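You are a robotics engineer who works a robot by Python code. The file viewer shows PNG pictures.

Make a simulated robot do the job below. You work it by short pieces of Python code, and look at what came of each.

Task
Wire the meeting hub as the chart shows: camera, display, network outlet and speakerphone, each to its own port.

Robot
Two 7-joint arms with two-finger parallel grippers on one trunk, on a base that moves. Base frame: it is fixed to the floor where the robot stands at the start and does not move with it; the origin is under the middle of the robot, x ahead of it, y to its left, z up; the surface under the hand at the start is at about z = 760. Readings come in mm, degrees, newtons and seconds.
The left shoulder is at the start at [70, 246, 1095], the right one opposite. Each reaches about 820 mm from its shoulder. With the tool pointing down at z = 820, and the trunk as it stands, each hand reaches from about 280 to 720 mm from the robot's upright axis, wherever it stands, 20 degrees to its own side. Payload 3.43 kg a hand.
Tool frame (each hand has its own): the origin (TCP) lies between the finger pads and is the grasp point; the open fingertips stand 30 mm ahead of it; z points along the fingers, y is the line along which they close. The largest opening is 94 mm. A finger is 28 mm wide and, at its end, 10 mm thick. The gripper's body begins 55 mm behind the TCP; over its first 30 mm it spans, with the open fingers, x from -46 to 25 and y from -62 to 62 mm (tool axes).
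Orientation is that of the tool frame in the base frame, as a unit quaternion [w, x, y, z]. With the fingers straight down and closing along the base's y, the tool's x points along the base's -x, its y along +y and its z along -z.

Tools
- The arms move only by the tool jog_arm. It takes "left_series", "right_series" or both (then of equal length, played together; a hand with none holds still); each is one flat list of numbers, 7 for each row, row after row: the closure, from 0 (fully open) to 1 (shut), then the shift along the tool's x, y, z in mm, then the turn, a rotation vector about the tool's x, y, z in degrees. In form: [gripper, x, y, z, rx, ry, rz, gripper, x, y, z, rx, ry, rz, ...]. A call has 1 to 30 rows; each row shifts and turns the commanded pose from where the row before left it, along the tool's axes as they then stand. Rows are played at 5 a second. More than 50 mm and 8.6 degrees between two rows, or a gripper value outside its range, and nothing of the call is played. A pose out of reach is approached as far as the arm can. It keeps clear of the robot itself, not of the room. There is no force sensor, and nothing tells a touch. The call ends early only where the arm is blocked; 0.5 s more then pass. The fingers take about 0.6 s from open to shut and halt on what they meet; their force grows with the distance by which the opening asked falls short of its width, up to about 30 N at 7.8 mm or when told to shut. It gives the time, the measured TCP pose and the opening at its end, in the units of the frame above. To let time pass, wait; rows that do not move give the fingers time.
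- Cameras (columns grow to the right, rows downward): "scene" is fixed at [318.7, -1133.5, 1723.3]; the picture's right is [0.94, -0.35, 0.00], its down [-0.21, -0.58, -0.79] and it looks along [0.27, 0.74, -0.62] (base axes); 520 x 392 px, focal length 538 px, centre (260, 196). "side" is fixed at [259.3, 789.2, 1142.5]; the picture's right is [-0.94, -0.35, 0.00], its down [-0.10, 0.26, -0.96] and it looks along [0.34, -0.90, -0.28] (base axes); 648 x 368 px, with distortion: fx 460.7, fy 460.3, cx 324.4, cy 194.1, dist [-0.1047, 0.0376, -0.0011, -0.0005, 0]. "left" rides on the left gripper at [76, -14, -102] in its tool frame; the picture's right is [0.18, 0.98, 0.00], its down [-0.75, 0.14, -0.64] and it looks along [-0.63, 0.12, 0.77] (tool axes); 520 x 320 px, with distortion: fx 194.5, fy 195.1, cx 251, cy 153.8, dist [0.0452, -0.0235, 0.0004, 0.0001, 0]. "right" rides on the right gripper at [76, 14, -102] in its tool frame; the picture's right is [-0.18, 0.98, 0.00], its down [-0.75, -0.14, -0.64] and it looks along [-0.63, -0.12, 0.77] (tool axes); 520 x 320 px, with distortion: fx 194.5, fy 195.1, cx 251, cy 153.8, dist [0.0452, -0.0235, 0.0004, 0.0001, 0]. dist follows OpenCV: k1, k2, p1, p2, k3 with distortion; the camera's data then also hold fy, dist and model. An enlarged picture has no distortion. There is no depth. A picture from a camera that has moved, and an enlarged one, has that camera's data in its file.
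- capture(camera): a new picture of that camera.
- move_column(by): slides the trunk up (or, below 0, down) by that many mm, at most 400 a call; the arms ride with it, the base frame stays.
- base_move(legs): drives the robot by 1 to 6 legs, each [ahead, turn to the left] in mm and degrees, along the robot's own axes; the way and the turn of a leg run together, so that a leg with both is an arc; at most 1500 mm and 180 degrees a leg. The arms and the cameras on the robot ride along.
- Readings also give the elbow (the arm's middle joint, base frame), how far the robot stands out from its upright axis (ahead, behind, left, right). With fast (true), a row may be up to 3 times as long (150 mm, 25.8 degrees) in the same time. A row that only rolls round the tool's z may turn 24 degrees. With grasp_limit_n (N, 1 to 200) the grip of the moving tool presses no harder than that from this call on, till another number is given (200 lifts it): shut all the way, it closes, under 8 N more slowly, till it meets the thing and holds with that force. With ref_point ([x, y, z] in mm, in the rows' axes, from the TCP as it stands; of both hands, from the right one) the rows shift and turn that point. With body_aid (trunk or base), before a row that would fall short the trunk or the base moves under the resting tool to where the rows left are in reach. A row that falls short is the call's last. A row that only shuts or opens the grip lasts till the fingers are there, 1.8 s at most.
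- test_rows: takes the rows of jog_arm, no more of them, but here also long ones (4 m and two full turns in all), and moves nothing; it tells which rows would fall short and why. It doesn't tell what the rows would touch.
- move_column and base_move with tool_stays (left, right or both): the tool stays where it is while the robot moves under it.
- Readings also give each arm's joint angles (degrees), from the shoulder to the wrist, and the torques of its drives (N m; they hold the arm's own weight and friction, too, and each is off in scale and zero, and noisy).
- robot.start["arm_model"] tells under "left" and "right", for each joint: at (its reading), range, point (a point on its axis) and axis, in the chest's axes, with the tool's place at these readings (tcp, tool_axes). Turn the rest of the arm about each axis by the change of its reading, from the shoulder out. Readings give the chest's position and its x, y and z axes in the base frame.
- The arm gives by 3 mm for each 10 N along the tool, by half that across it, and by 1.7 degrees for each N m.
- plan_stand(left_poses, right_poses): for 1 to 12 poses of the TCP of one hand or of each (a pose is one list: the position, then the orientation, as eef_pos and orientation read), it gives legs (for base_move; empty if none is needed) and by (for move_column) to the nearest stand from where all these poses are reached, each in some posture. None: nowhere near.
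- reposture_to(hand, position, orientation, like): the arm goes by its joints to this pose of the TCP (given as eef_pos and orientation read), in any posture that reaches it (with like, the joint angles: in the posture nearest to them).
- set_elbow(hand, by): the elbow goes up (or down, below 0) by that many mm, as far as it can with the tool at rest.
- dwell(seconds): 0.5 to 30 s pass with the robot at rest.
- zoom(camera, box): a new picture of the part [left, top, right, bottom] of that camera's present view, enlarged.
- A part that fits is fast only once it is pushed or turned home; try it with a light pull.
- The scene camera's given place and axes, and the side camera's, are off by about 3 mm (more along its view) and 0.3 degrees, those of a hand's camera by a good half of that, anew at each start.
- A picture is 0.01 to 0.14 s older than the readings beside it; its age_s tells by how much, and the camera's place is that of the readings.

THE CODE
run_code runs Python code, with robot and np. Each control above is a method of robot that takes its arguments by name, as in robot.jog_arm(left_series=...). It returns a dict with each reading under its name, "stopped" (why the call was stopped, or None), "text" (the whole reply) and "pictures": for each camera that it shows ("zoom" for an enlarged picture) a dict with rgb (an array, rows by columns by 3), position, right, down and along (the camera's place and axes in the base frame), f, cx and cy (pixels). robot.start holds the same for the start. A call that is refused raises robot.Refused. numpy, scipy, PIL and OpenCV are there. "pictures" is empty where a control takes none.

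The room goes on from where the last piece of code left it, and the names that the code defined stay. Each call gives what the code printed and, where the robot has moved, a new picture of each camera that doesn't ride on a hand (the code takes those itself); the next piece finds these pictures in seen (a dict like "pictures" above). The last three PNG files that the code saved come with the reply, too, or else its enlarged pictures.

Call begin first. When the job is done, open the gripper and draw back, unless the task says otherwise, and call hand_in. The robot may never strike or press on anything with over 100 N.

Request:
begin()

```text
The code runs in /workdir/runs/start0.
t: 0.0
left_eef_pos: [445.1, 269.8, 1130.0]
left_orientation: [0.0, 0.0, 1.0, 0.0]
left_width: 93.8
left_joint angles: [169.6, 36.7, 25.2, 102.5, -5.7, -102.6, 59.7]
left_joint torques: [10.63, -5.59, 5.26, -4.91, -0.02, -0.15, 0.09]
left_elbow: [138.8, 409.0, 1326.7]
right_eef_pos: [342.5, -105.4, 1130.9]
right_orientation: [0.0, 0.0, 1.0, 0.0]
right_width: 94.1
right_joint angles: [149.7, 39.6, 69.2, 116.4, 102.7, 109.8, -147.1]
right_joint torques: [9.56, -1.32, 5.07, -5.76, 0.03, 0.1, -0.05]
right_elbow: [199.4, -410.2, 1297.8]
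trunk travel left (down, up): [-675.0, 165.0]
robot x, y, heading: [2.6, -0.2, 0.1]
stands out: [504.0, 272.0, 488.0, 481.0]
chest position: [-0.3, 0.7, 1095.4]
chest axes: [[1.0, 0.0, -0.0001], [0.0, 1.0, 0.0], [0.0001, 0.0, 1.0]]
at 0 s; pictures: scene, side
```

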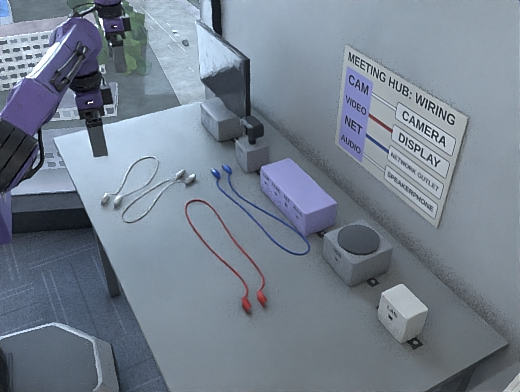

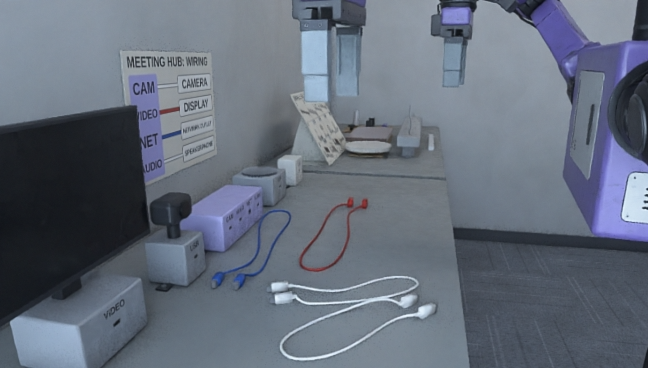

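```python
from PIL import Image
import json
print(robot.start.keys())
print(robot.start['arm_model'])
for k,v in robot.start['pictures'].items():
    print(k,{a:b for a,b in v.items() if a!='rgb'})
def save(p,name,scale=1):
    im=Image.fromarray(np.asarray(p['rgb']).astype(np.uint8))
    if scale!=1: im=im.resize((int(im.width*scale),int(im.height*scale)),Image.LANCZOS)
    im.save(name)
r=robot.zoom(camera='scene',box=[320,30,490,240]); save(r['pictures']['zoom'],'a.png'); print({a:b for a,b in r['pictures']['zoom'].items() if a!='rgb'}, r['pictures']['zoom']['rgb'].shape)
r=robot.zoom(camera='scene',box=[190,90,350,240]); save(r['pictures']['zoom'],'b.png')
r=robot.zoom(camera='side',box=[130,150,330,300]); save(r['pictures']['zoom'],'c.png')
```

```text
dict_keys(['stopped', 'text', 't', 'left_eef_pos', 'left_orientation', 'left_width', 'left_joint angles', 'left_joint torques', 'left_elbow', 'right_eef_pos', 'right_orientation', 'right_width', 'right_joint angles', 'right_joint torques', 'right_elbow', 'trunk travel left (down, up)', 'robot x, y, heading', 'stands out', 'chest position', 'chest axes', 'pictures', 'arm_model'])
{'left': {'at': [169.6, 36.72, 25.22, 102.54, -5.7, -102.62, 59.71], 'range': [[-66.0, 170.0], [-23.0, 147.0], [-147.0, 147.0], [2.0, 144.0], [-164.0, 164.0], [-164.0, 164.0], [-172.0, 172.0]], 'point': [[69.9, 177.0, 0.1], [69.9, 246.2, 0.1], [82.4, 298.2, 68.6], [139.5, 409.2, 231.0], [244.1, 374.7, 245.2], [444.8, 269.4, 225.6], [444.8, 269.4, 170.6]], 'axis': [[0.0, -1.0, 0.0], [-0.9836, 0.0, 0.1804], [-0.1446, -0.5978, -0.7885], [0.3215, 0.7252, -0.6089], [-0.8821, 0.4632, 0.0859], [-0.7479, -0.437, 0.4998], [-0.0005, -0.0001, 1.0]], 'slides': [False, False, False, False, False, False, False], 'tcp': [444.9, 269.4, 35.6], 'tool_axes': [[-1.0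, -0.0003, -0.0005], [-0.0003, 1.0, 0.0001], [0.0005, 0.0001, -1.0]]}, 'right': {'at': [149.72, 39.57, 69.23, 116.44, 102.74, 109.79, -147.12], 'range': [[-66.0, 170.0], [-23.0, 147.0], [-147.0, 147.0], [2.0, 144.0], [-164.0, 164.0], [-164.0, 164.0], [-172.0, 172.0]], 'point': [[69.9, -177.1, 0.1], [69.9, -246.3, 0.1], [103.6, -301.7, 57.9], [200.4, -409.4, 202.8], [258.3, -317.4, 225.3], [342.5, -106.1, 226.3], [342.5, -106.1, 171.3]], 'axis': [[0.0, -1.0, 0.0], [0.8636, 0.0, -0.5041], [0.3886, -0.6371, 0.6657], [-0.6936, 0.2733, 0.6665], [0.37, 0.929, 0.0041], [-0.4694, 0.7276, -0.5003], [0.0005, 0.0002, -1.0]], 'slides': [False, False, False, False, False, False, False], 'tcp': [342.6, -106.0, 36.3], 'tool_axes': [[-1.0, 0.0006, -0.0005], [0.0006, 1.0, 0.0002], [0.0005, 0.0002, -1.0]]}}
scene {'position': array([  318.7, -1133.5,  1723.3]), 'right': array([ 0.9375, -0.348 ,  0.    ]), 'down': array([-0.2149, -0.5789, -0.7866]), 'along': array([ 0.2737,  0.7374, -0.6175]), 'f': 538.5, 'cx': 260.0, 'cy': 196.0, 'age_s': 0.042}
right {'position': array([ 264.4,  -91.7, 1233.9]), 'right': array([1.858e-01, 9.826e-01, 7.000e-04]), 'down': array([ 0.7532, -0.1429,  0.642 ]), 'along': array([ 0.631 , -0.1188, -0.7666]), 'f': 194.5, 'cx': 251.0, 'cy': 153.8, 'fy': 195.1, 'dist': array([ 0.0452, -0.0235,  0.0004,  0.0001,  0.    ]), 'model': 'radial', 'age_s': 0.013}
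left {'position': array([ 369.1,  256.1, 1234.2]), 'right': array([-0.1843,  0.9829,  0.0012]), 'down': array([0.7537, 0.1406, 0.642 ]), 'along': array([ 0.6309,  0.1193, -0.7666]), 'f': 194.5, 'cx': 251.0, 'cy': 153.8, 'fy': 195.1, 'dist': array([ 0.0452, -0.0235,  0.0004,  0.0001,  0.    ]), 'model': 'radial', 'age_s': 0.036}
side {'position': array([ 259.3,  789.2, 1142.5]), 'right': array([-0.9354, -0.3535,  0.    ]), 'down': array([-0.0976,  0.2583, -0.9611]), 'along': array([ 0.3398, -0.8991, -0.2762]), 'f': 460.7, 'cx': 324.4, 'cy': 194.1, 'fy': 460.3, 'dist': array([-0.1047,  0.0376, -0.0011, -0.0005,  0.    ]), 'model': 'radial', 'age_s': 0.017}
{'position': array([  318.7, -1133.5,  1723.3]), 'right': array([ 0.9375, -0.348 ,  0.    ]), 'down': array([-0.2149, -0.5789, -0.7866]), 'along': array([ 0.2737,  0.7374, -0.6175]), 'f': 1005.2, 'cx': 34.7, 'cy': 309.9, 'age_s': 0.042} (392, 520, 3)
at 0 s; pictures: a.png, b.png, c.png
```

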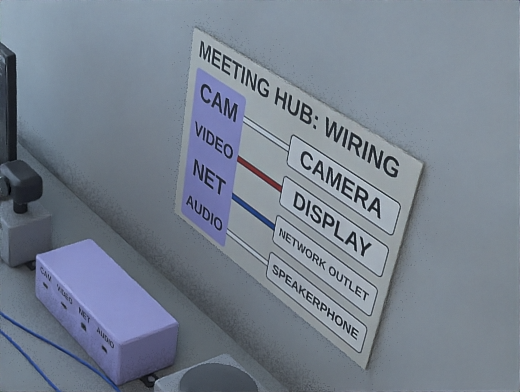

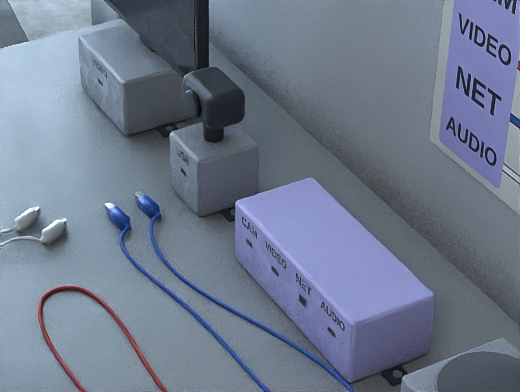

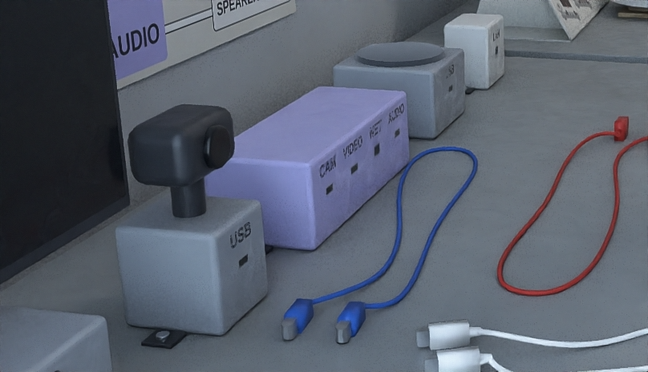

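```python
r=robot.capture(camera='left'); save(r['pictures']['left'],'a.png',2)
r=robot.capture(camera='right'); save(r['pictures']['right'],'b.png',2)
r=robot.zoom(camera='side',box=[255,265,455,368]); save(r['pictures']['zoom'],'c.png',1.5)
print(r['text'])
```

```text
3.17 times; it has an f, cx and cy of its own
at 0 s; pictures: a.png, b.png, c.png
```

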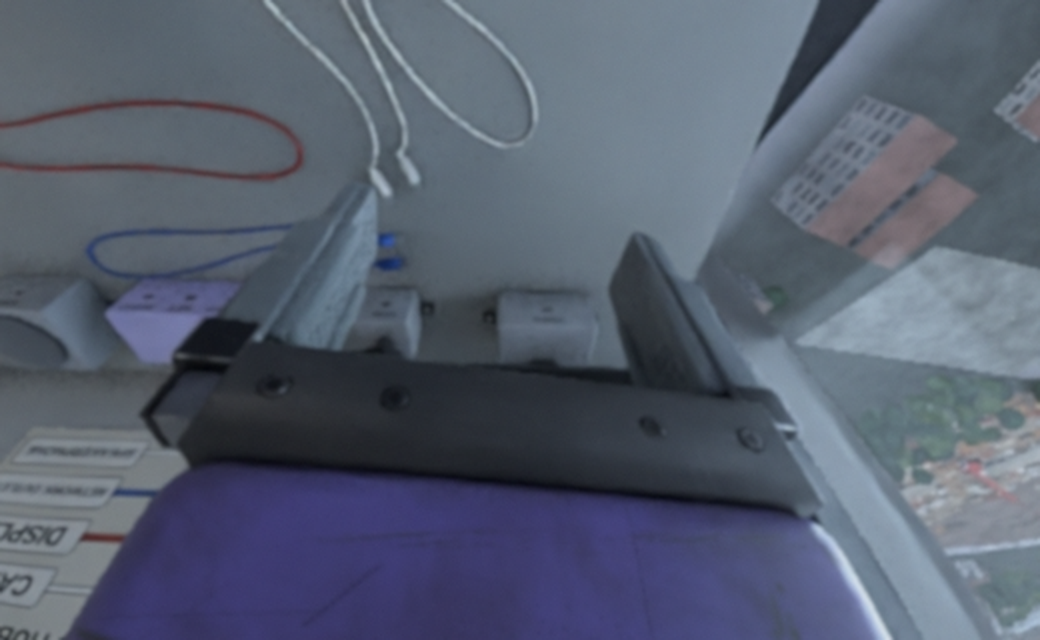

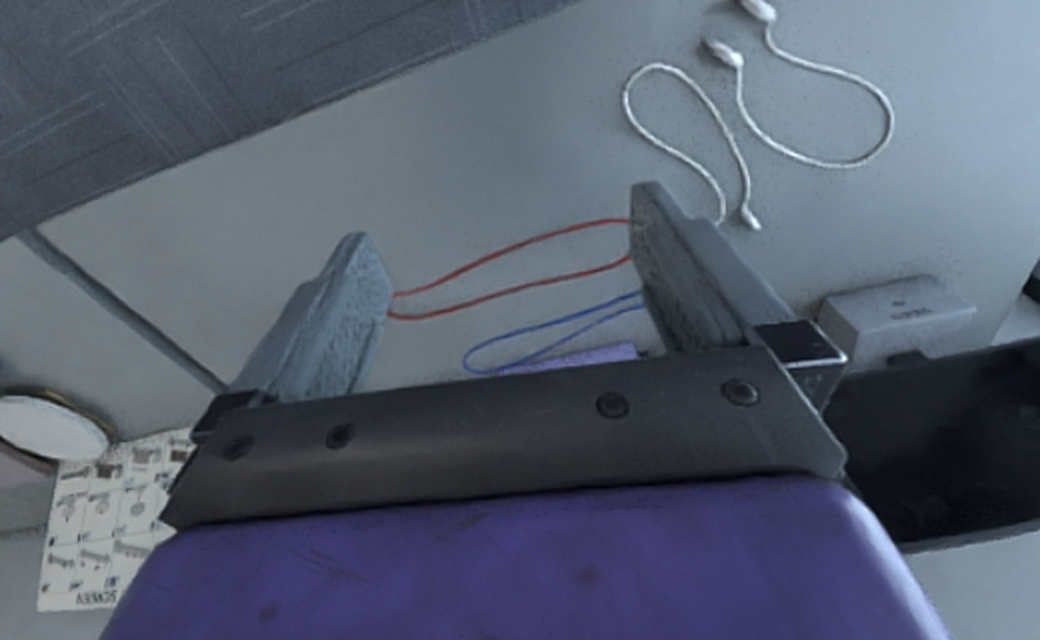

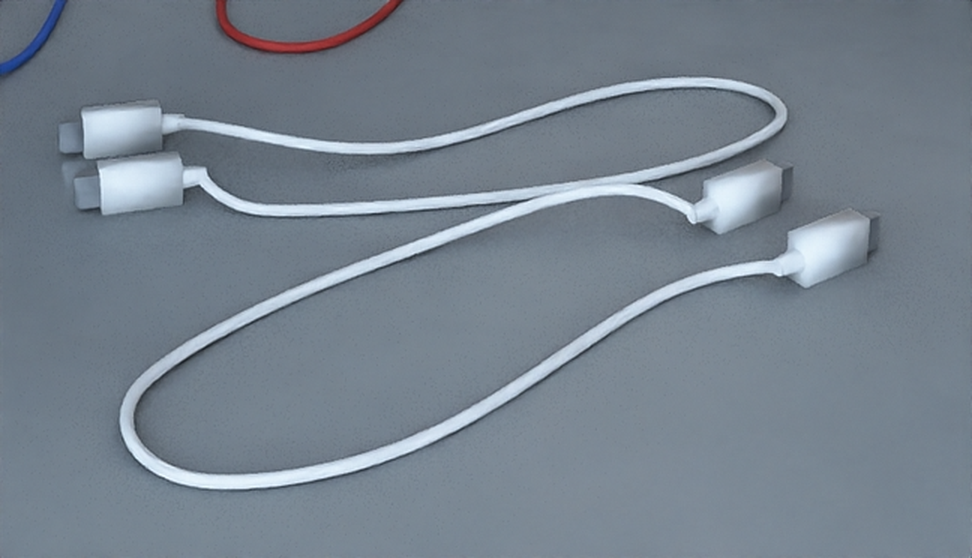

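```python
import cv2
from scipy.spatial.transform import Rotation as Rot
from PIL import ImageDraw
np.set_printoptions(precision=2,suppress=True,linewidth=160)
def Kof(p):
    return np.array([[p['f'],0,p['cx']],[0,p.get('fy',p['f']),p['cy']],[0,0,1.]]), np.array(p.get('dist',np.zeros(5)),float)
def Rc(p):
    M=np.array([p['right'],p['down'],p['along']],float).T
    U,S,Vt=np.linalg.svd(M); return U@Vt
def ray(p,u,v):
    K,D=Kof(p)
    x=cv2.undistortPoints(np.array([[[u,v]]],float),K,D)[0,0]
    d=Rc(p)@np.array([x[0],x[1],1.]); return np.array(p['position'],float), d/np.linalg.norm(d)
def onz(p,u,v,z):
    o,d=ray(p,u,v); return o+d*(z-o[2])/d[2]
def onplane(p,u,v,P,n):
    o,d=ray(p,u,v); return o+d*(np.dot(np.array(P)-o,n)/np.dot(d,n))
def proj(p,X):
    K,D=Kof(p); X=np.atleast_2d(np.array(X,float))
    c=(X-np.array(p['position']))@Rc(p)
    return cv2.projectPoints(c,np.zeros(3),np.zeros(3),K,D)[0][:,0]
def tri(obs):
    A=np.zeros((3,3));b=np.zeros(3);rs=[]
    for p,u,v in obs:
        o,d=ray(p,u,v);M=np.eye(3)-np.outer(d,d);A+=M;b+=M@o;rs.append((o,M))
    X=np.linalg.solve(A,b)
    return X,np.array([np.linalg.norm(M@(X-o)) for o,M in rs])
def Z(cam,box):
    return robot.zoom(camera=cam,box=[float(b) for b in box])['pictures']['zoom']
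def C(cam): return robot.capture(camera=cam)['pictures'][cam]
def Zat(cam,X,mag=6,p=None):
    p=p or C(cam); h,w=p['rgb'].shape[:2]
    u,v=proj(p,X)[0]; a=w/mag/2;b=h/mag/2
    u=min(max(u,a),w-a);v=min(max(v,b),h-b)
    return Z(cam,[u-a,v-b,u+a,v+b])
def mosaic(ps,name,cols=2,scale=1):
    ims=[Image.fromarray(np.asarray(p['rgb'] if isinstance(p,dict) else p).astype(np.uint8)) for p in ps]
    ims=[i.resize((int(i.width*scale),int(i.height*scale)),Image.LANCZOS) for i in ims]
    w=max(i.width for i in ims);h=max(i.height for i in ims)
    rows=(len(ims)+cols-1)//cols
    M=Image.new('RGB',(w*cols,h*rows))
    for k,i in enumerate(ims): M.paste(i,((k%cols)*w,(k//cols)*h))
    M.save(name)
S0=robot.start['pictures']
sc=S0['scene'];sd=S0['side']
for n,(u,v) in dict(w1=(105,200),w2=(117,202),w3=(181,175),w4=(190,180),b1=(215,173),b2=(227,170),r1=(247,305),r2=(262,297)).items():
    print(n,onz(sc,u,v,768))
zs=[Z('scene',[80,170,167,235]),Z('scene',[160,145,247,210]),Z('scene',[210,265,297,330]),Z('scene',[245,165,332,230])]
mosaic(zs,'a.png')
zs2=[Z('side',[250,265,358,326]),Z('side',[370,280,478,341]),Z('side',[180,250,288,311]),Z('side',[300,175,408,236])]
mosaic(zs2,'b.png')
zs3=[Z('scene',[310,225,397,290]),Z('scene',[360,280,447,345]),Z('side',[80,285,188,346]),Z('side',[180,195,288,256])]
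mosaic(zs3,'c.png')
```

```text
w1 [322.18 143.55 768.  ]
w2 [352.82 122.48 768.  ]
w3 [554.04 186.81 768.  ]
w4 [573.13 152.59 768.  ]
b1 [653.36 160.99 768.  ]
b2 [692.3  163.31 768.  ]
r1 [ 574.02 -360.32  768.  ]
r2 [ 614.51 -349.88  768.  ]
at 0 s; pictures: a.png, b.png, c.png
```

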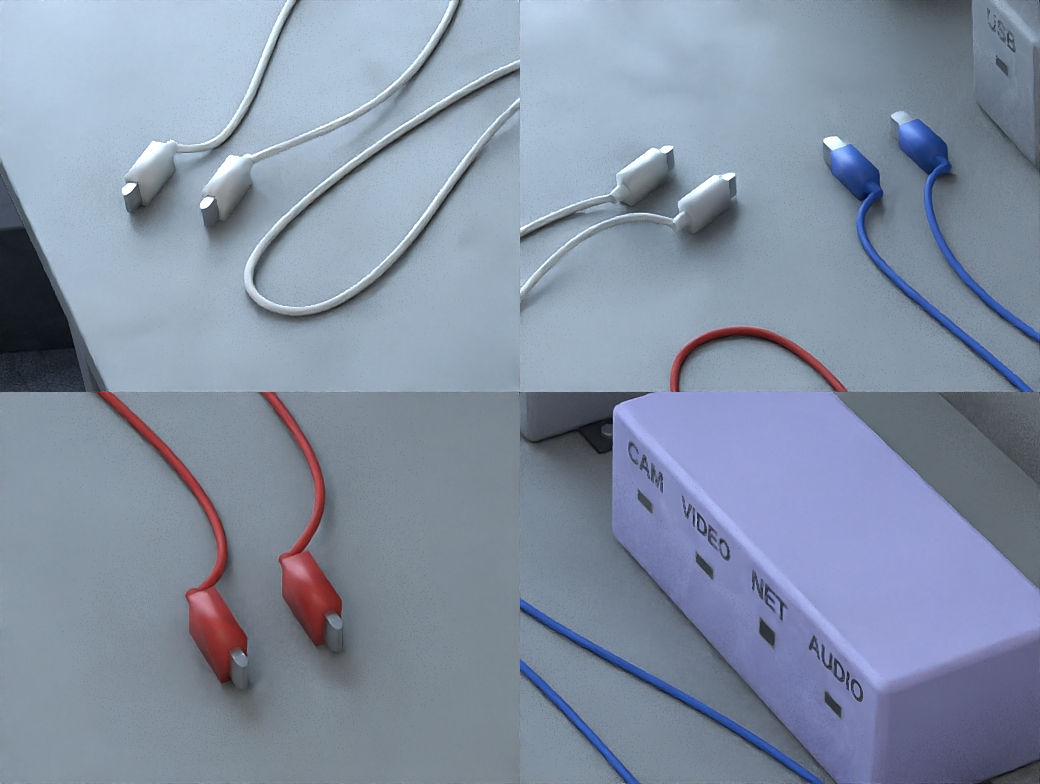

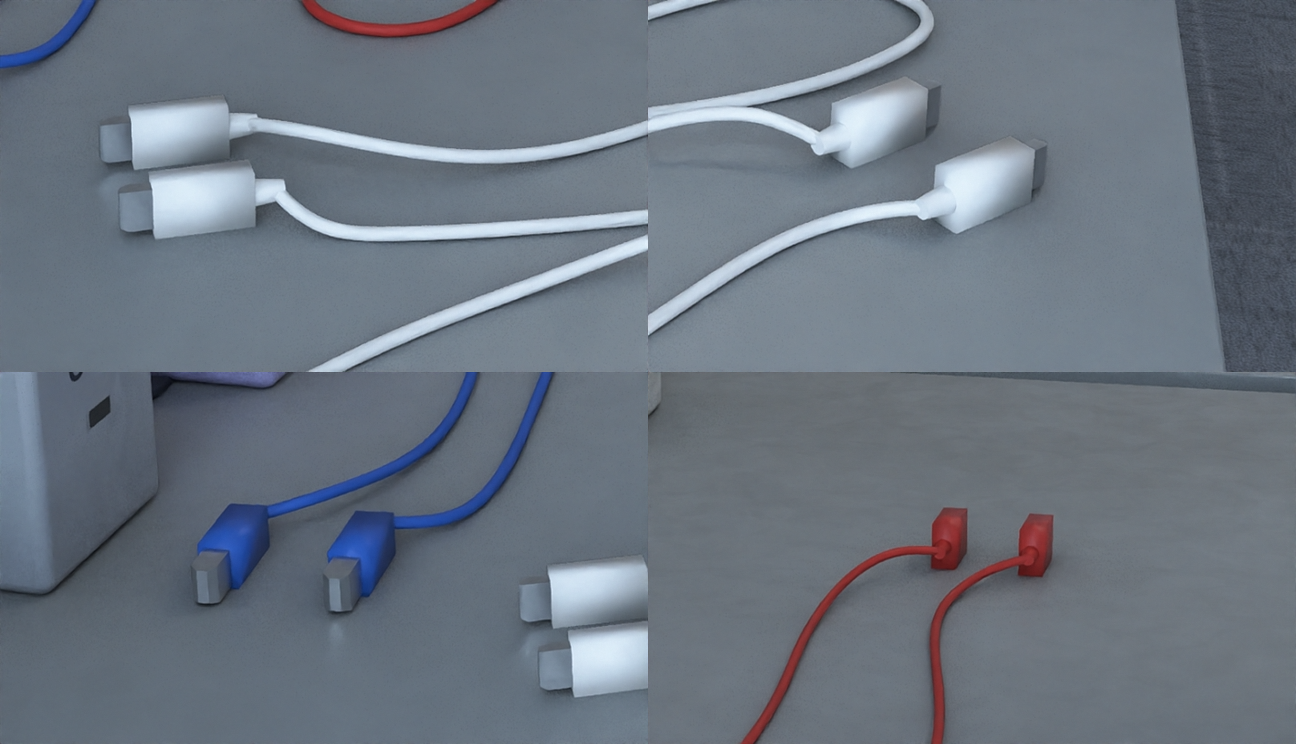

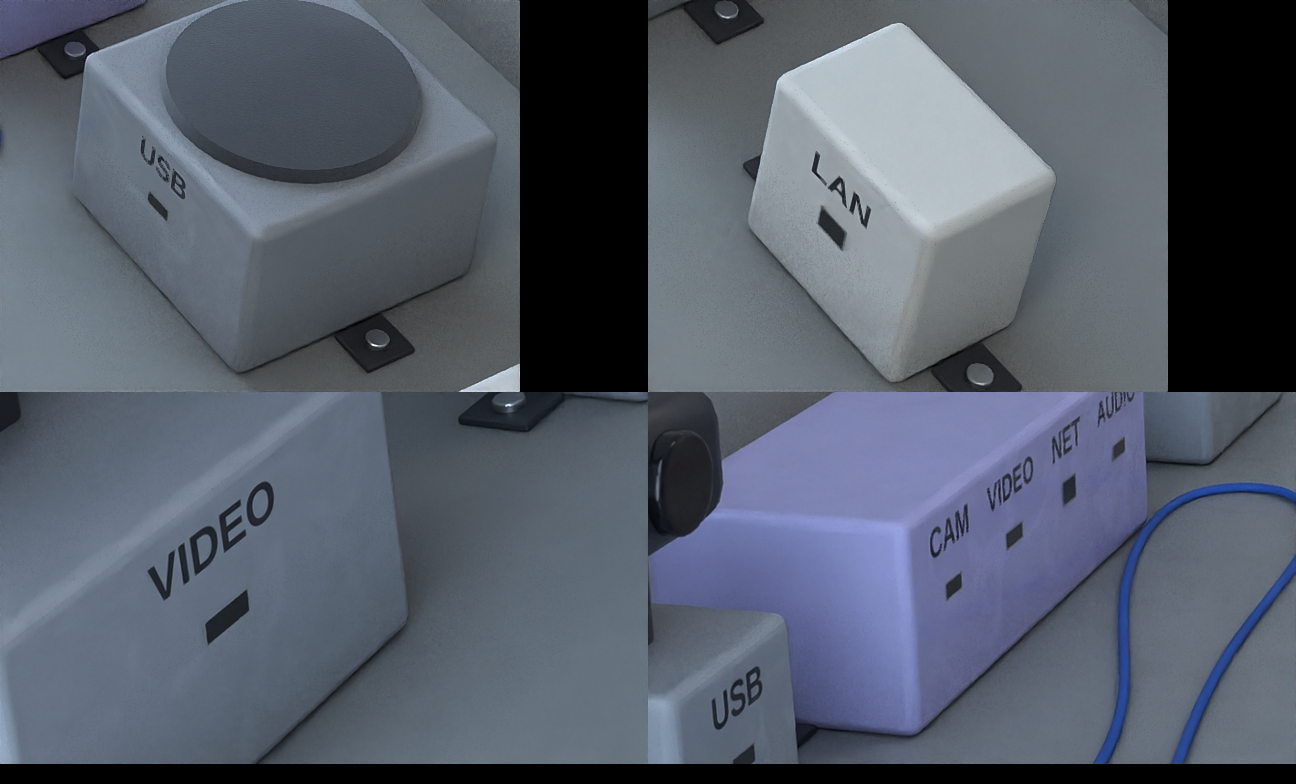

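```python
P={}
for n,a,b in [('CAM',(645-520,500-392),(953-648,586-392)),('VIDEO',(704-520,565-392),(1014-648,536-392)),('NET',(767-520,631-392),(1069-648,490-392)),('AUDIO',(834-520,704-392),(1119-648,449-392))]:
    X,e=tri([(zs[3],*a),(zs3[3],*b)]);P[n]=X;print(n,X,e)
X,e=tri([(zs[1],1002-520,65),(zs2[2],100,412-372)]);print('camUSB',X,e);P['camUSB']=X
zz=P['CAM'][2]
P['spk']=onz(zs3[0],158,206,zz);P['lan']=onz(zs3[1],831-648,227,zz);P['disp']=onz(zs3[2],227,617-392,zz)
print(P)
# table
X,e=tri([(zs[3],613-520,533-392),(zs3[3],918-648,733-392)]);print('hub corner',X,e)
for u,v in [(55,138),(170,390),(507,348),(250,100)]: print(onz(sc,u,v,760))
z1=Z('side',[280,0,388,110]);z2=Z('side',[410,0,518,100]);z3=Z('scene',[60,70,140,170])
mosaic([z1,z2,z3],'a.png')
```

```text
CAM [762.77  11.32 809.  ] [1.84 1.84]
VIDEO [770.95 -44.42 808.49] [2.06 2.06]
NET [779.34 -99.92 808.72] [1.83 1.83]
AUDIO [ 787.86 -156.38  808.11] [1.98 1.98]
camUSB [739.17 165.89 809.82] [1.45 1.45]
{'CAM': array([762.77,  11.32, 809.  ]), 'VIDEO': array([770.95, -44.42, 808.49]), 'NET': array([779.34, -99.92, 808.72]), 'AUDIO': array([ 787.86, -156.38,  808.11]), 'camUSB': array([739.17, 165.89, 809.82]), 'spk': array([ 810.24, -334.72,  809.  ]), 'lan': array([ 839.01, -533.12,  809.  ]), 'disp': array([709.43, 389.71, 809.  ])}
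hub corner [758.94  44.34 766.72] [1.91 1.91]
[210.16 552.07 760.  ]
[ 361.06 -505.8   760.  ]
[1056.58 -658.01  760.  ]
[913.34 576.19 760.  ]
at 0 s; pictures: a.png
```

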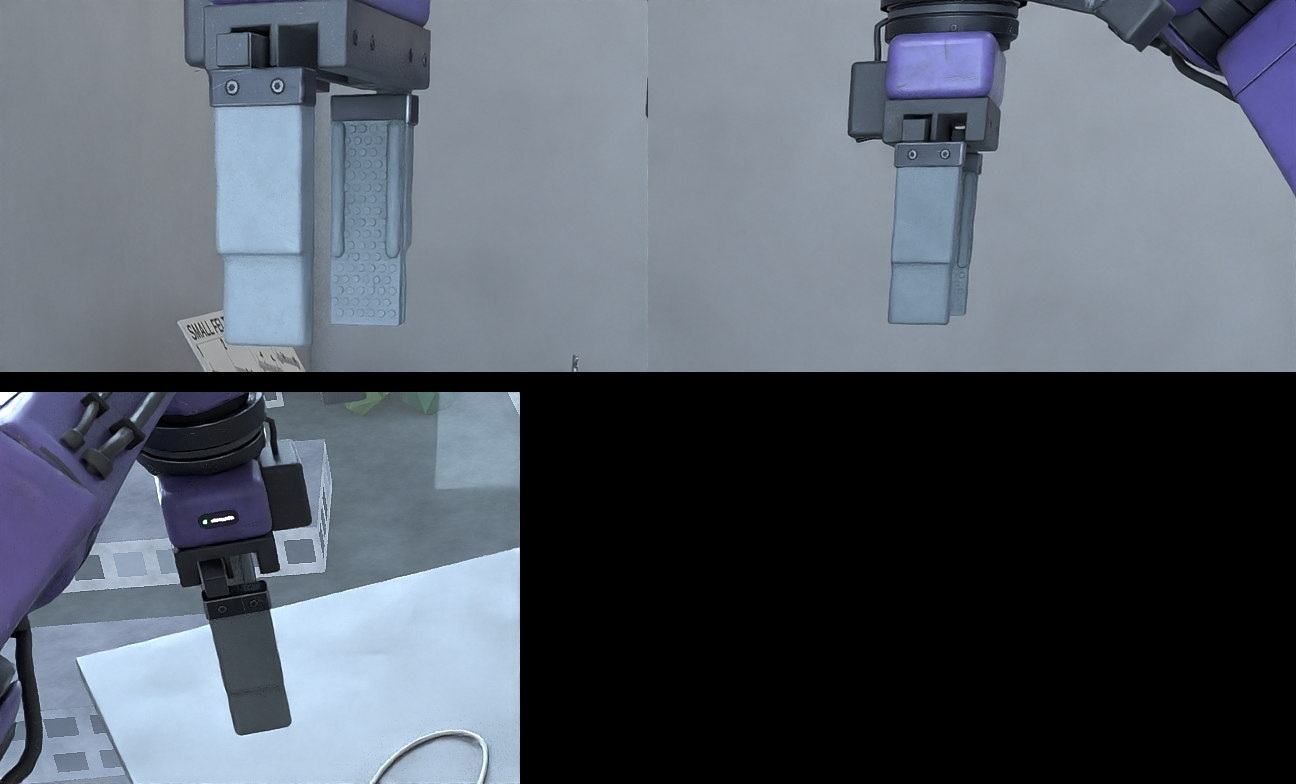

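```python
import time
r=robot.capture(camera='left');print(r.keys(), r['text'])
r=robot.dwell(seconds=0.5);print(r['text'])
def q2R(q): return Rot.from_quat([q[1],q[2],q[3],q[0]]).as_matrix()
def R2q(R):
    q=Rot.from_matrix(R).as_quat(); return [float(q[3]),float(q[0]),float(q[1]),float(q[2])]
print(repr(r['left_orientation']),repr(r['left_eef_pos']))
print([m for m in dir(robot) if not m.startswith('_')])
```

```text
dict_keys(['stopped', 'text', 'taken', 'pictures']) taken
t: 0.5
left_eef_pos: [445.1, 269.8, 1130.0]
left_orientation: [0.0, 0.0, 1.0, 0.0]
left_width: 93.8
left_joint angles: [169.6, 36.7, 25.2, 102.5, -5.7, -102.6, 59.7]
left_joint torques: [10.63, -5.52, 5.16, -4.76, 0.02, -0.11, 0.07]
left_elbow: [138.8, 409.0, 1326.7]
right_eef_pos: [342.6, -105.4, 1130.9]
right_orientation: [0.0, 0.0, 1.0, 0.0]
right_width: 94.1
right_joint angles: [149.7, 39.6, 69.2, 116.4, 102.7, 109.8, -147.1]
right_joint torques: [9.29, -1.36, 5.13, -5.86, 0.01, 0.07, -0.06]
right_elbow: [201.6, -409.1, 1296.8]
trunk travel left (down, up): [-675.0, 165.0]
robot x, y, heading: [2.6, -0.2, 0.1]
stands out: [504.0, 272.0, 488.0, 481.0]
chest position: [-0.3, 0.7, 1095.4]
chest axes: [[1.0, 0.0, -0.0001], [0.0, 1.0, 0.0], [0.0001, 0.0, 1.0]]
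[0.0, 0.0, 1.0, 0.0] [445.1, 269.8, 1130.0]
['Refused', 'start']
at 1 s; pictures: scene, side
```

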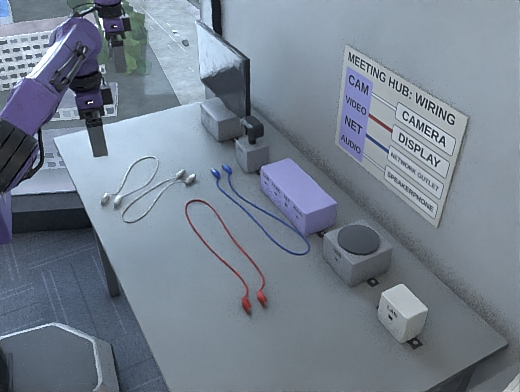

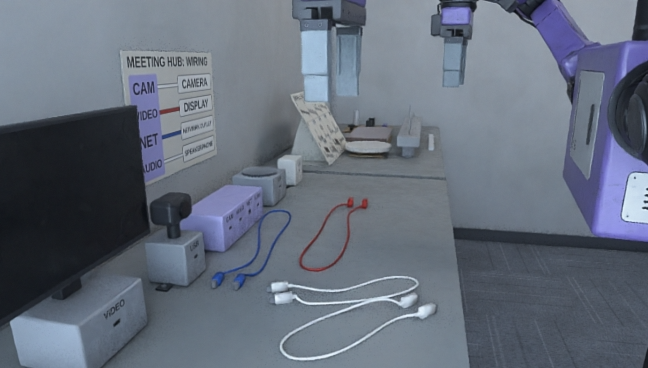

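```python
R0=np.diag([-1.,1,-1])
def RR(yaw=0,tilt=0,roll=0):
    return (Rot.from_euler('z',yaw,degrees=True)*Rot.from_euler('x',roll,degrees=True)*Rot.from_euler('y',-tilt,degrees=True)).as_matrix()@R0
ST=r
G={'left':0.,'right':0.}
def upd(r):
    global ST
    if 'left_eef_pos' in r: ST=r
    if r.get('stopped'): print('STOPPED:',r['stopped'])
    return r
def pose(h): return np.array(ST[h+'_eef_pos'],float), q2R(ST[h+'_orientation'])
def ypr(R):
    e=Rot.from_matrix(R@R0.T).as_euler('ZXY',degrees=True); return np.array([e[0],-e[2],e[1]])
def show(h):
    p,R=pose(h);print(h,p,'yaw,tilt,roll',ypr(R),'w',ST[h+'_width'],'q',ST[h+'_joint angles'],'elbow',ST[h+'_elbow'])
def mkrows(p,R,wps,g,step=30,astep=6):
    rows=[]
    for (p1,R1) in wps:
        p1=np.array(p1,float)
        rv=Rot.from_matrix(R.T@R1).as_rotvec()
        n=int(max(1,np.ceil(np.linalg.norm(p1-p)/step),np.ceil(np.degrees(np.linalg.norm(rv))/astep)))
        dp=(p1-p)/n;dR=Rot.from_rotvec(rv/n).as_matrix()
        for i in range(n):
            rows.append([g,*(R.T@dp),*np.degrees(rv/n)]);R=R@dR
        p=p1
    return rows
def flat(rows): return [float(x) for r_ in rows for x in r_]
def test(h,wps):
    p,R=pose(h)
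    rows=mkrows(p,R,wps,G[h],step=200,astep=45)
    r=robot.test_rows(**{h+'_series':flat(rows)});print(r['text']);return r
def play(h,rows,**kw):
    for i in range(0,len(rows),30):
        r=upd(robot.jog_arm(**{h+'_series':flat(rows[i:i+30])},**kw))
        if r.get('stopped'): return False
    return True
def go(h,wps,step=30,astep=6,fix=0,**kw):
    p,R=pose(h)
    ok=play(h,mkrows(p,R,wps,G[h],step,astep),**kw)
    for i in range(fix):
        p,R=pose(h)
        if ok and (np.linalg.norm(p-wps[-1][0])>0.25 or np.degrees(Rot.from_matrix(R.T@wps[-1][1]).magnitude())>0.2):
            ok=play(h,mkrows(p,R,wps[-1:],G[h],step,astep))
    p,R=pose(h);e=np.linalg.norm(p-wps[-1][0])
    if e>3: print('pos err',p-wps[-1][0])
    return ok
def grip(h,w=None,g=None,**kw):
    G[h]=float(np.clip(1-w/94.,0,1)) if g is None else g
    r=upd(robot.jog_arm(**{h+'_series':[G[h],0,0,0,0,0,0]*2},**kw));return r[h+'_width']
test('left',[([560,170,880],RR(0,0))])
test('right',[([590,-350,880],RR(0,0))])
```

```text
every row is in reach
right hand would fall short: row 3 (row 3: joint 7 at its end (1 is at the shoulder); short by 85.0 mm and 1.0 degrees; another posture of the arm reaches the last pose; with body_aid the robot looks for a place from which the rows are in reach)
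at 1 s; pictures: scene, side
```

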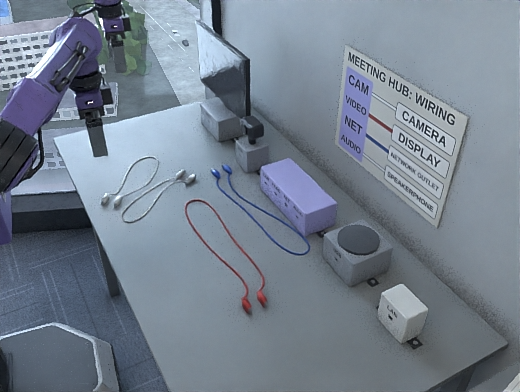

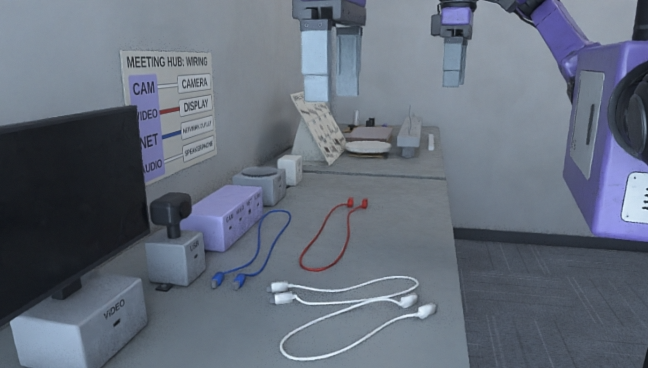

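```python
AM=robot.start['arm_model']
from scipy.optimize import least_squares
def chest():
    return np.array(ST['chest position'],float), np.array(ST['chest axes'],float).T
def fk(h,q,ch=None,pts=False):
    m=AM[h];R=np.eye(3);t=np.zeros(3);out=[]
    for i in range(7):
        a=np.array(m['axis'][i]);a=a/np.linalg.norm(a);p=np.array(m['point'][i])
        out.append(R@p+t)
        Ri=Rot.from_rotvec(a*np.radians(q[i]-m['at'][i])).as_matrix()
        t=t+R@(p-Ri@p);R=R@Ri
    cp,cR=ch or chest()
    p=cR@(R@np.array(m['tcp'])+t)+cp;Rt=cR@R@np.array(m['tool_axes']).T
    if pts: return p,Rt,np.array([cR@o+cp for o in out])
    return p,Rt
def ik(h,p,R,q0,ch=None,w=0.02):
    rg=np.array(AM[h]['range']);mid=rg.mean(1);hw=(rg[:,1]-rg[:,0])/2
    def f(q):
        pp,RR_=fk(h,q,ch)
        return np.r_[pp-p,5*np.degrees(Rot.from_matrix(RR_@R.T).as_rotvec()),w*100*((q-mid)/hw)**3]
    s=least_squares(f,np.clip(q0,rg[:,0]+1,rg[:,1]-1),bounds=(rg[:,0],rg[:,1]),max_nfev=60)
    return s.x,np.linalg.norm(s.fun[:6]),np.min(np.minimum(s.x-rg[:,0],rg[:,1]-s.x))
def iks(h,p,R,n=14,ch=None):
    rg=np.array(AM[h]['range']);res=[]
    rs=np.random.RandomState(0)
    for i in range(n):
        q,e,m=ik(h,np.array(p,float),R,rs.uniform(rg[:,0],rg[:,1]) if i else np.array(ST[h+'_joint angles']),ch)
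        if e<2 and not any(np.abs(q-r_[0]).max()<10 for r_ in res): res.append((q,m))
    for q,m in res: print(h,q.round(0),'margin',round(m),'elbow',fk(h,q,ch,True)[2][3].round(0))
    return res
print(fk('left',ST['left_joint angles']))
iks('right',[590,-350,880],RR(0,0));
go('left',[([560,175,860],RR(0,0))],fix=1);show('left')
pL=C('left');save(pL,'a.png',2)
za=Zat('left',[563,170,770],4,pL);zb=Zat('left',[672,162,770],4,pL)
mosaic([za,zb],'b.png',1,2)
```

```text
(array([ 444.79,  270.2 , 1131.07]), array([[-1., -0.,  0.],
       [-0.,  1.,  0.],
       [-0.,  0., -1.]]))
right [127.  27.  14.  75. -15. -67.  25.] margin 43 elbow [ 296. -369. 1231.]
right [127.  28.  16.  75. 126.  68. 169.] margin 3 elbow [ 295. -374. 1228.]
right [112.  46.  50.  75. -43. -86.  46.] margin 58 elbow [ 279. -437. 1161.]
right [129.  19.   5.  75.  -2. -63.  17.] margin 41 elbow [ 303. -338. 1243.]
right [122.  37.  30.  75. -31. -75.  36.] margin 48 elbow [ 287. -408. 1202.]
right [  53.  -12. -147.   75. -149. -157.   36.] margin 0 elbow [ 315. -204.  945.]
left [561.  176.4 858.4] yaw,tilt,roll [-0. -0.  0.] w 93.8 q [121.3, 21.2, 35.3, 86.0, -32.9, -66.1, 56.0] elbow [318.8, 336.9, 1216.0]
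at 4 s; pictures: scene, side, a.png, b.png
```

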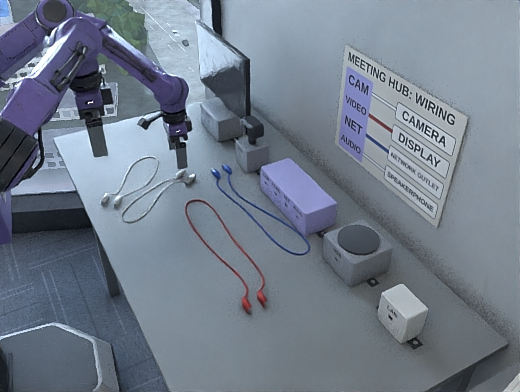

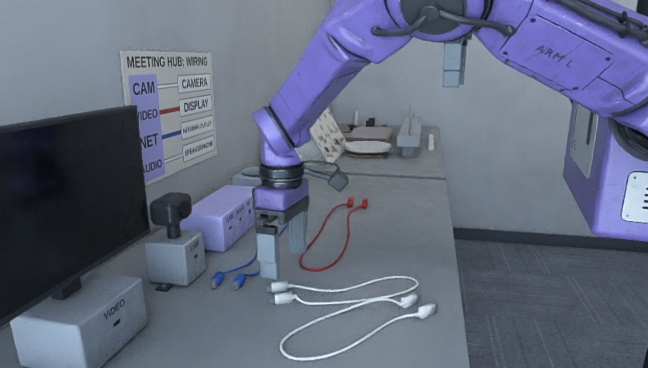

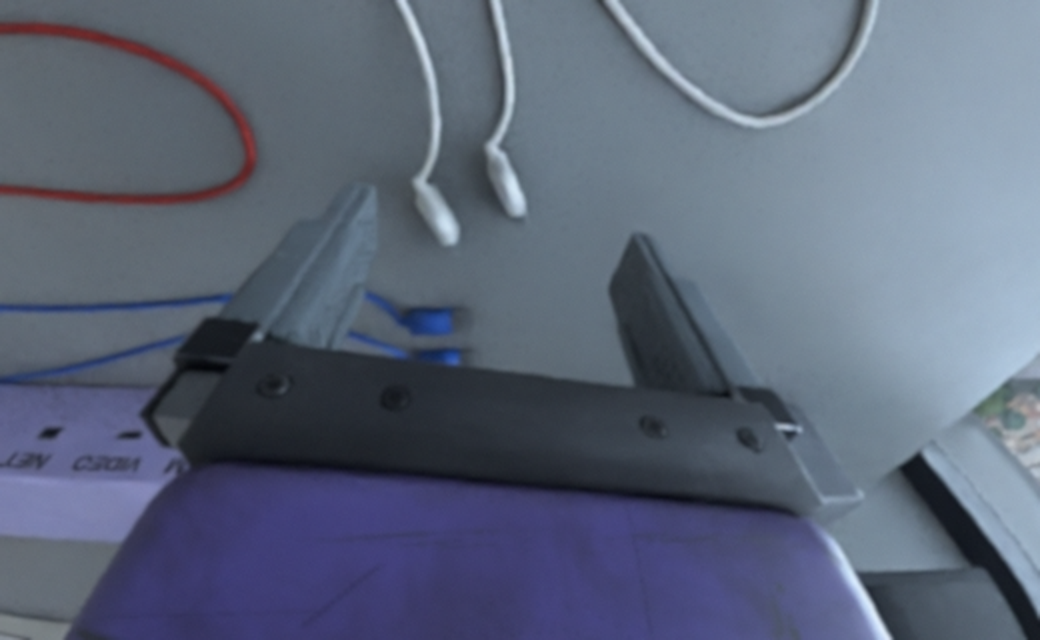

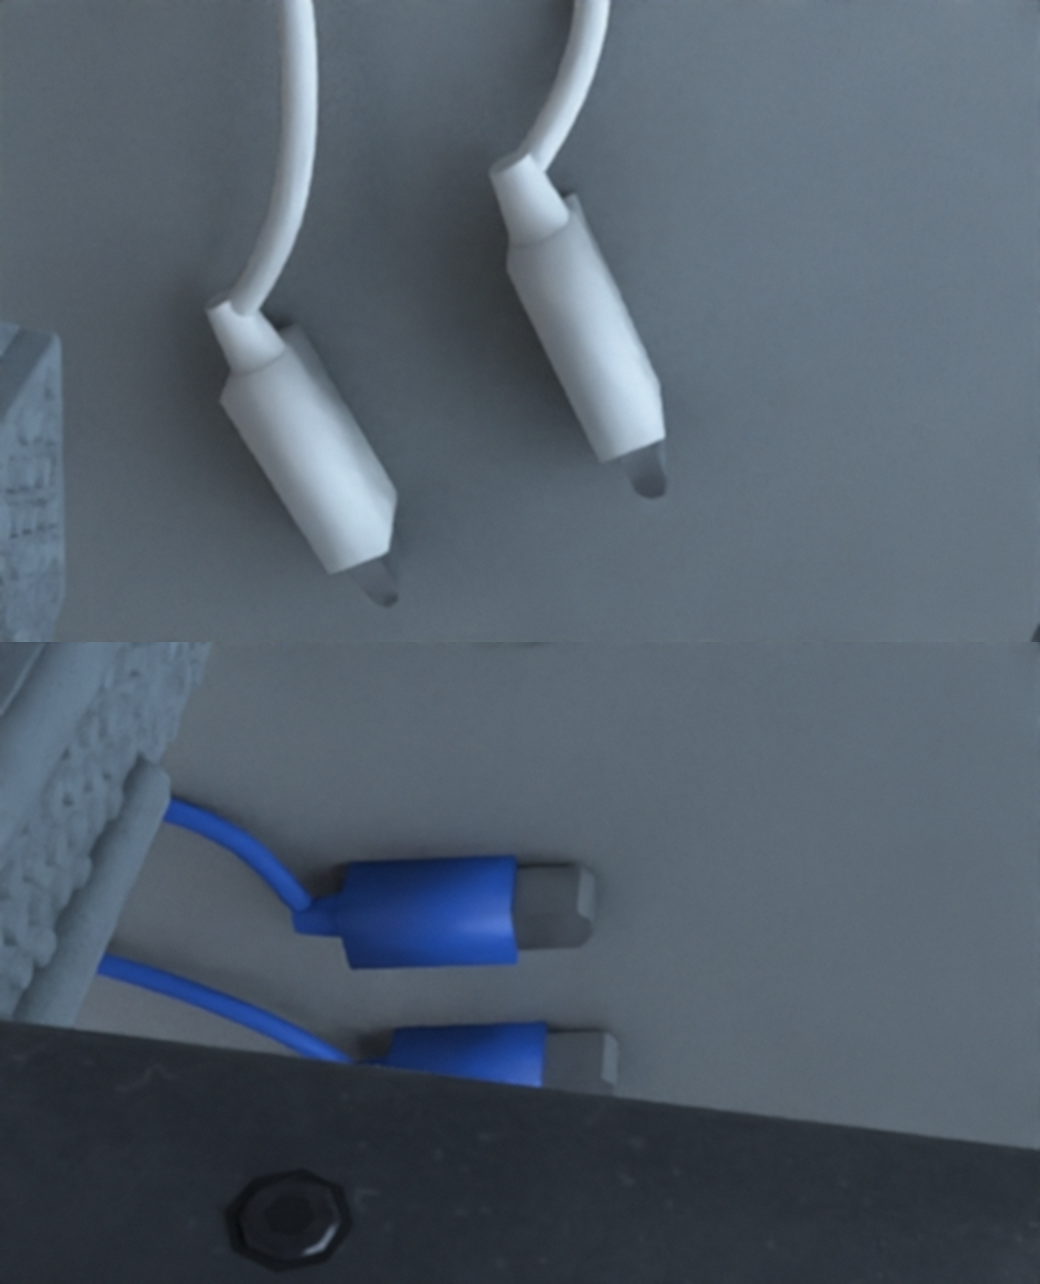

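```python
def rest(s=0.5): return upd(robot.dwell(seconds=s))
rest();show('left')
for d in [(0,0,0),(2,0,0),(0,2,0),(0,0,-2),(0,0,-30),(0,0,30),(0.5,0,0),(0.5,0,0),(0.5,0,0),(-0.5,0,0),(-0.5,0,0)]:
    upd(robot.jog_arm(left_series=[0,*map(float,d),0,0,0]));a=pose('left')[0];rest();print(d,a,pose('left')[0],ST['left_orientation'],ST['t'],ST['chest position'])
```

```text
left [561.  176.5 858.2] yaw,tilt,roll [-0. -0.  0.] w 93.8 q [121.3, 21.2, 35.3, 86.0, -32.9, -66.1, 56.0] elbow [318.8, 336.9, 1216.0]
(0, 0, 0) [561.  176.4 858.2] [561.  176.4 858.3] [0.0, 0.0, 1.0, 0.0] 5.2 [-1.2, 1.0, 1095.6]
(2, 0, 0) [559.1 175.6 858.4] [559.  175.6 858.4] [0.0, 0.0, 1.0, 0.0] 6.3 [-1.3, 1.0, 1095.6]
(0, 2, 0) [558.6 178.7 860. ] [558.7 178.9 860. ] [0.0, 0.0, 1.0, 0.0] 7.4 [-1.3, 1.0, 1095.6]
(0, 0, -2) [558.4 179.3 860.2] [558.5 179.1 860.7] [0.0, 0.0, 1.0, 0.0] 8.5 [-1.3, 1.0, 1095.6]
(0, 0, -30) [559.5 178.6 890.8] [559.5 178.6 890.9] [0.0, 0.0, 1.0, 0.0] 9.8 [-0.5, -0.9, 1094.3]
(0, 0, 30) [558.8 178.7 860.9] [558.6 178.6 860.8] [0.0, 0.0, 1.0, 0.0] 11.1 [-0.6, -0.9, 1094.2]
(0.5, 0, 0) [557.8 178.3 860.9] [558.1 178.2 860.8] [0.0, 0.0, 1.0, 0.0] 12.4 [-0.6, -0.9, 1094.3]
(0.5, 0, 0) [558.1 178.2 860.7] [558.1 178.2 860.8] [0.0, 0.0, 1.0, 0.0] 13.2 [-0.5, -0.9, 1094.3]
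(0.5, 0, 0) [556.  179.2 860. ] [555.9 179.1 859.8] [0.0, 0.0, 1.0, 0.0] 14.4 [-0.5, -0.9, 1094.3]
(-0.5, 0, 0) [555.9 179.1 859.8] [556.  179.1 859.8] [0.0, 0.0, 1.0, 0.0] 15.2 [-0.5, -0.9, 1094.3]
(-0.5, 0, 0) [556.  179.1 859.8] [556.  179.1 859.9] [0.0, 0.0, 1.0, 0.0] 16.0 [-0.5, -0.9, 1094.3]
at 16 s; pictures: scene, side
```

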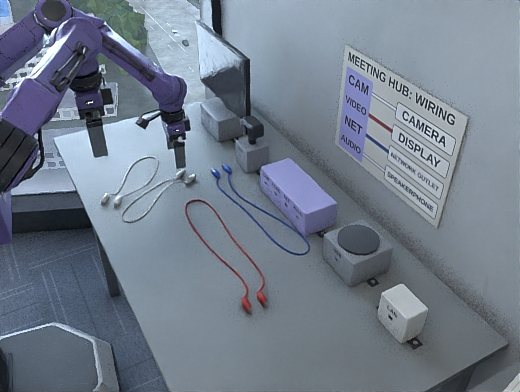

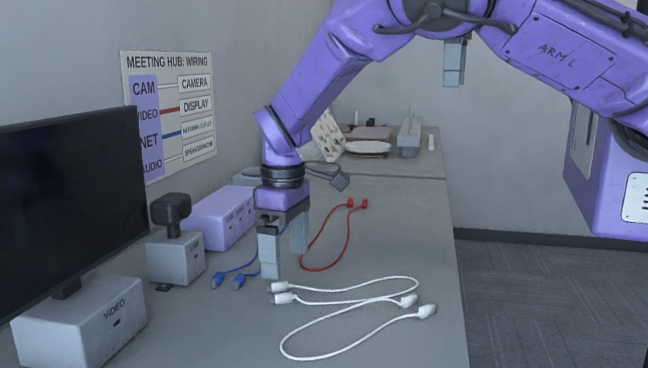

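```python
pL=C('left');u,v=proj(pL,[563,170,775])[0];box=[u-43,v-27,u+43.67,v+26.33]
def gray(p): return cv2.GaussianBlur(cv2.cvtColor(np.asarray(p['rgb']).astype(np.uint8),cv2.COLOR_RGB2GRAY).astype(np.float32),(0,0),1.0)
z0=Z('left',box);g0=gray(z0)
def shift(z):
    W=np.eye(2,3,dtype=np.float32)
    cc,W=cv2.findTransformECC(g0,gray(z),W,cv2.MOTION_TRANSLATION,(3,100,1e-5))
    a=onz(z0,260,160,775);b=onz(z0,260+W[0,2],160+W[1,2],775)
    return (a-b)[:2]
cum=np.zeros(3)
for d in [(0,0,0),(0.5,0,0),(0.5,0,0),(0.5,0,0),(0.5,0,0),(-0.5,0,0),(-0.5,0,0),(-0.5,0,0),(0,.5,0),(0,.5,0),(0,.5,0),(0,.5,0),(0,-.5,0),(0,-.5,0),(0,-.5,0),(0,-.5,0)]:
    upd(robot.jog_arm(left_series=[0,*map(float,d),0,0,0]));cum+=R0@np.array(d);z=Z('left',box)
    print(cum,'img',shift(z),'tcp',pose('left')[0],'cam',z['position'],z['position']-pose('left')[0],np.degrees(Rot.from_matrix(Rc(z)@Rc(z0).T).as_rotvec()))
```

```text
[0. 0. 0.] img [0.01 0.  ] tcp [556.  179.1 859.9] cam [480.2 163.7 963. ] [-75.8 -15.4 103.1] [ 0. -0. -0.]
[-0.5  0.   0. ] img [-0.  0.] tcp [556.  179.1 859.8] cam [480.2 163.7 963. ] [-75.8 -15.4 103.2] [0. 0. 0.]
[-1.  0.  0.] img [-0.16 -0.66] tcp [557.2 178.3 859.2] cam [480.7 164.3 963.2] [-76.5 -14.  104. ] [ 0.08 -0.03 -0.01]
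[-1.5  0.   0. ] img [-0.7 -0. ] tcp [557.  179.4 860.1] cam [480.6 165.4 963.5] [-76.4 -14.  103.4] [ 0.04 -0.02 -0.09]
[-2.  0.  0.] img [-1.9  -0.41] tcp [554.5 178.3 859.8] cam [478.8 165.  963.8] [-75.7 -13.3 104. ] [0.03 0.11 0.05]
[-1.5  0.   0. ] img [-1.38  0.18] tcp [554.4 179.3 861.2] cam [479.4 165.3 964.1] [-75.  -14.  102.9] [0.06 0.07 0.  ]
[-1.  0.  0.] img [-1.24  0.19] tcp [554.6 179.2 861.1] cam [479.5 165.2 964. ] [-75.1 -14.  102.9] [0.05 0.05 0.03]
[-0.5  0.   0. ] img [-0.58  0.02] tcp [556.8 178.3 860.1] cam [480.  166.  963.5] [-76.8 -12.3 103.4] [-0.01  0.07  0.03]
[-0.5  0.5  0. ] img [-0.34 -0.13] tcp [556.9 178.2 860.1] cam [480.1 165.9 963.5] [-76.8 -12.3 103.4] [-0.01  0.07  0.02]
[-0.5  1.   0. ] img [-0.38 -0.15] tcp [556.9 178.2 860.1] cam [480.1 165.9 963.5] [-76.8 -12.3 103.4] [-0.01  0.07  0.02]
[-0.5  1.5  0. ] img [-0.85  0.9 ] tcp [555.2 179.7 860.9] cam [478.8 166.6 963.8] [-76.4 -13.1 102.9] [ 0.06  0.06 -0.02]
[-0.5  2.   0. ] img [-0.18  1.91] tcp [557.1 181.1 861.6] cam [480.3 166.6 963.7] [-76.8 -14.5 102.1] [-0.04  0.05 -0.03]
[-0.5  1.5  0. ] img [0.94 2.  ] tcp [557.5 180.8 861. ] cam [481.2 168.1 964.8] [-76.3 -12.7 103.8] [-0.05  0.05  0.01]
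[-0.5  1.   0. ] img [1.02 1.83] tcp [557.6 180.6 861. ] cam [481.3 167.9 964.8] [-76.3 -12.7 103.8] [-0.05  0.05 -0.  ]
[-0.5  0.5  0. ] img [-0.16  1.15] tcp [557.7 180.6 861.8] cam [481.2 165.7 964. ] [-76.5 -14.9 102.2] [0.09 0.05 0.03]
[-0.5  0.   0. ] img [0.61 0.05] tcp [557.9 179.8 861.9] cam [481.9 165.7 964.2] [-76.  -14.1 102.3] [0.   0.1  0.03]
at 23 s; pictures: scene, side, 088_zoom.png, 090_zoom.png, 092_zoom.png
```

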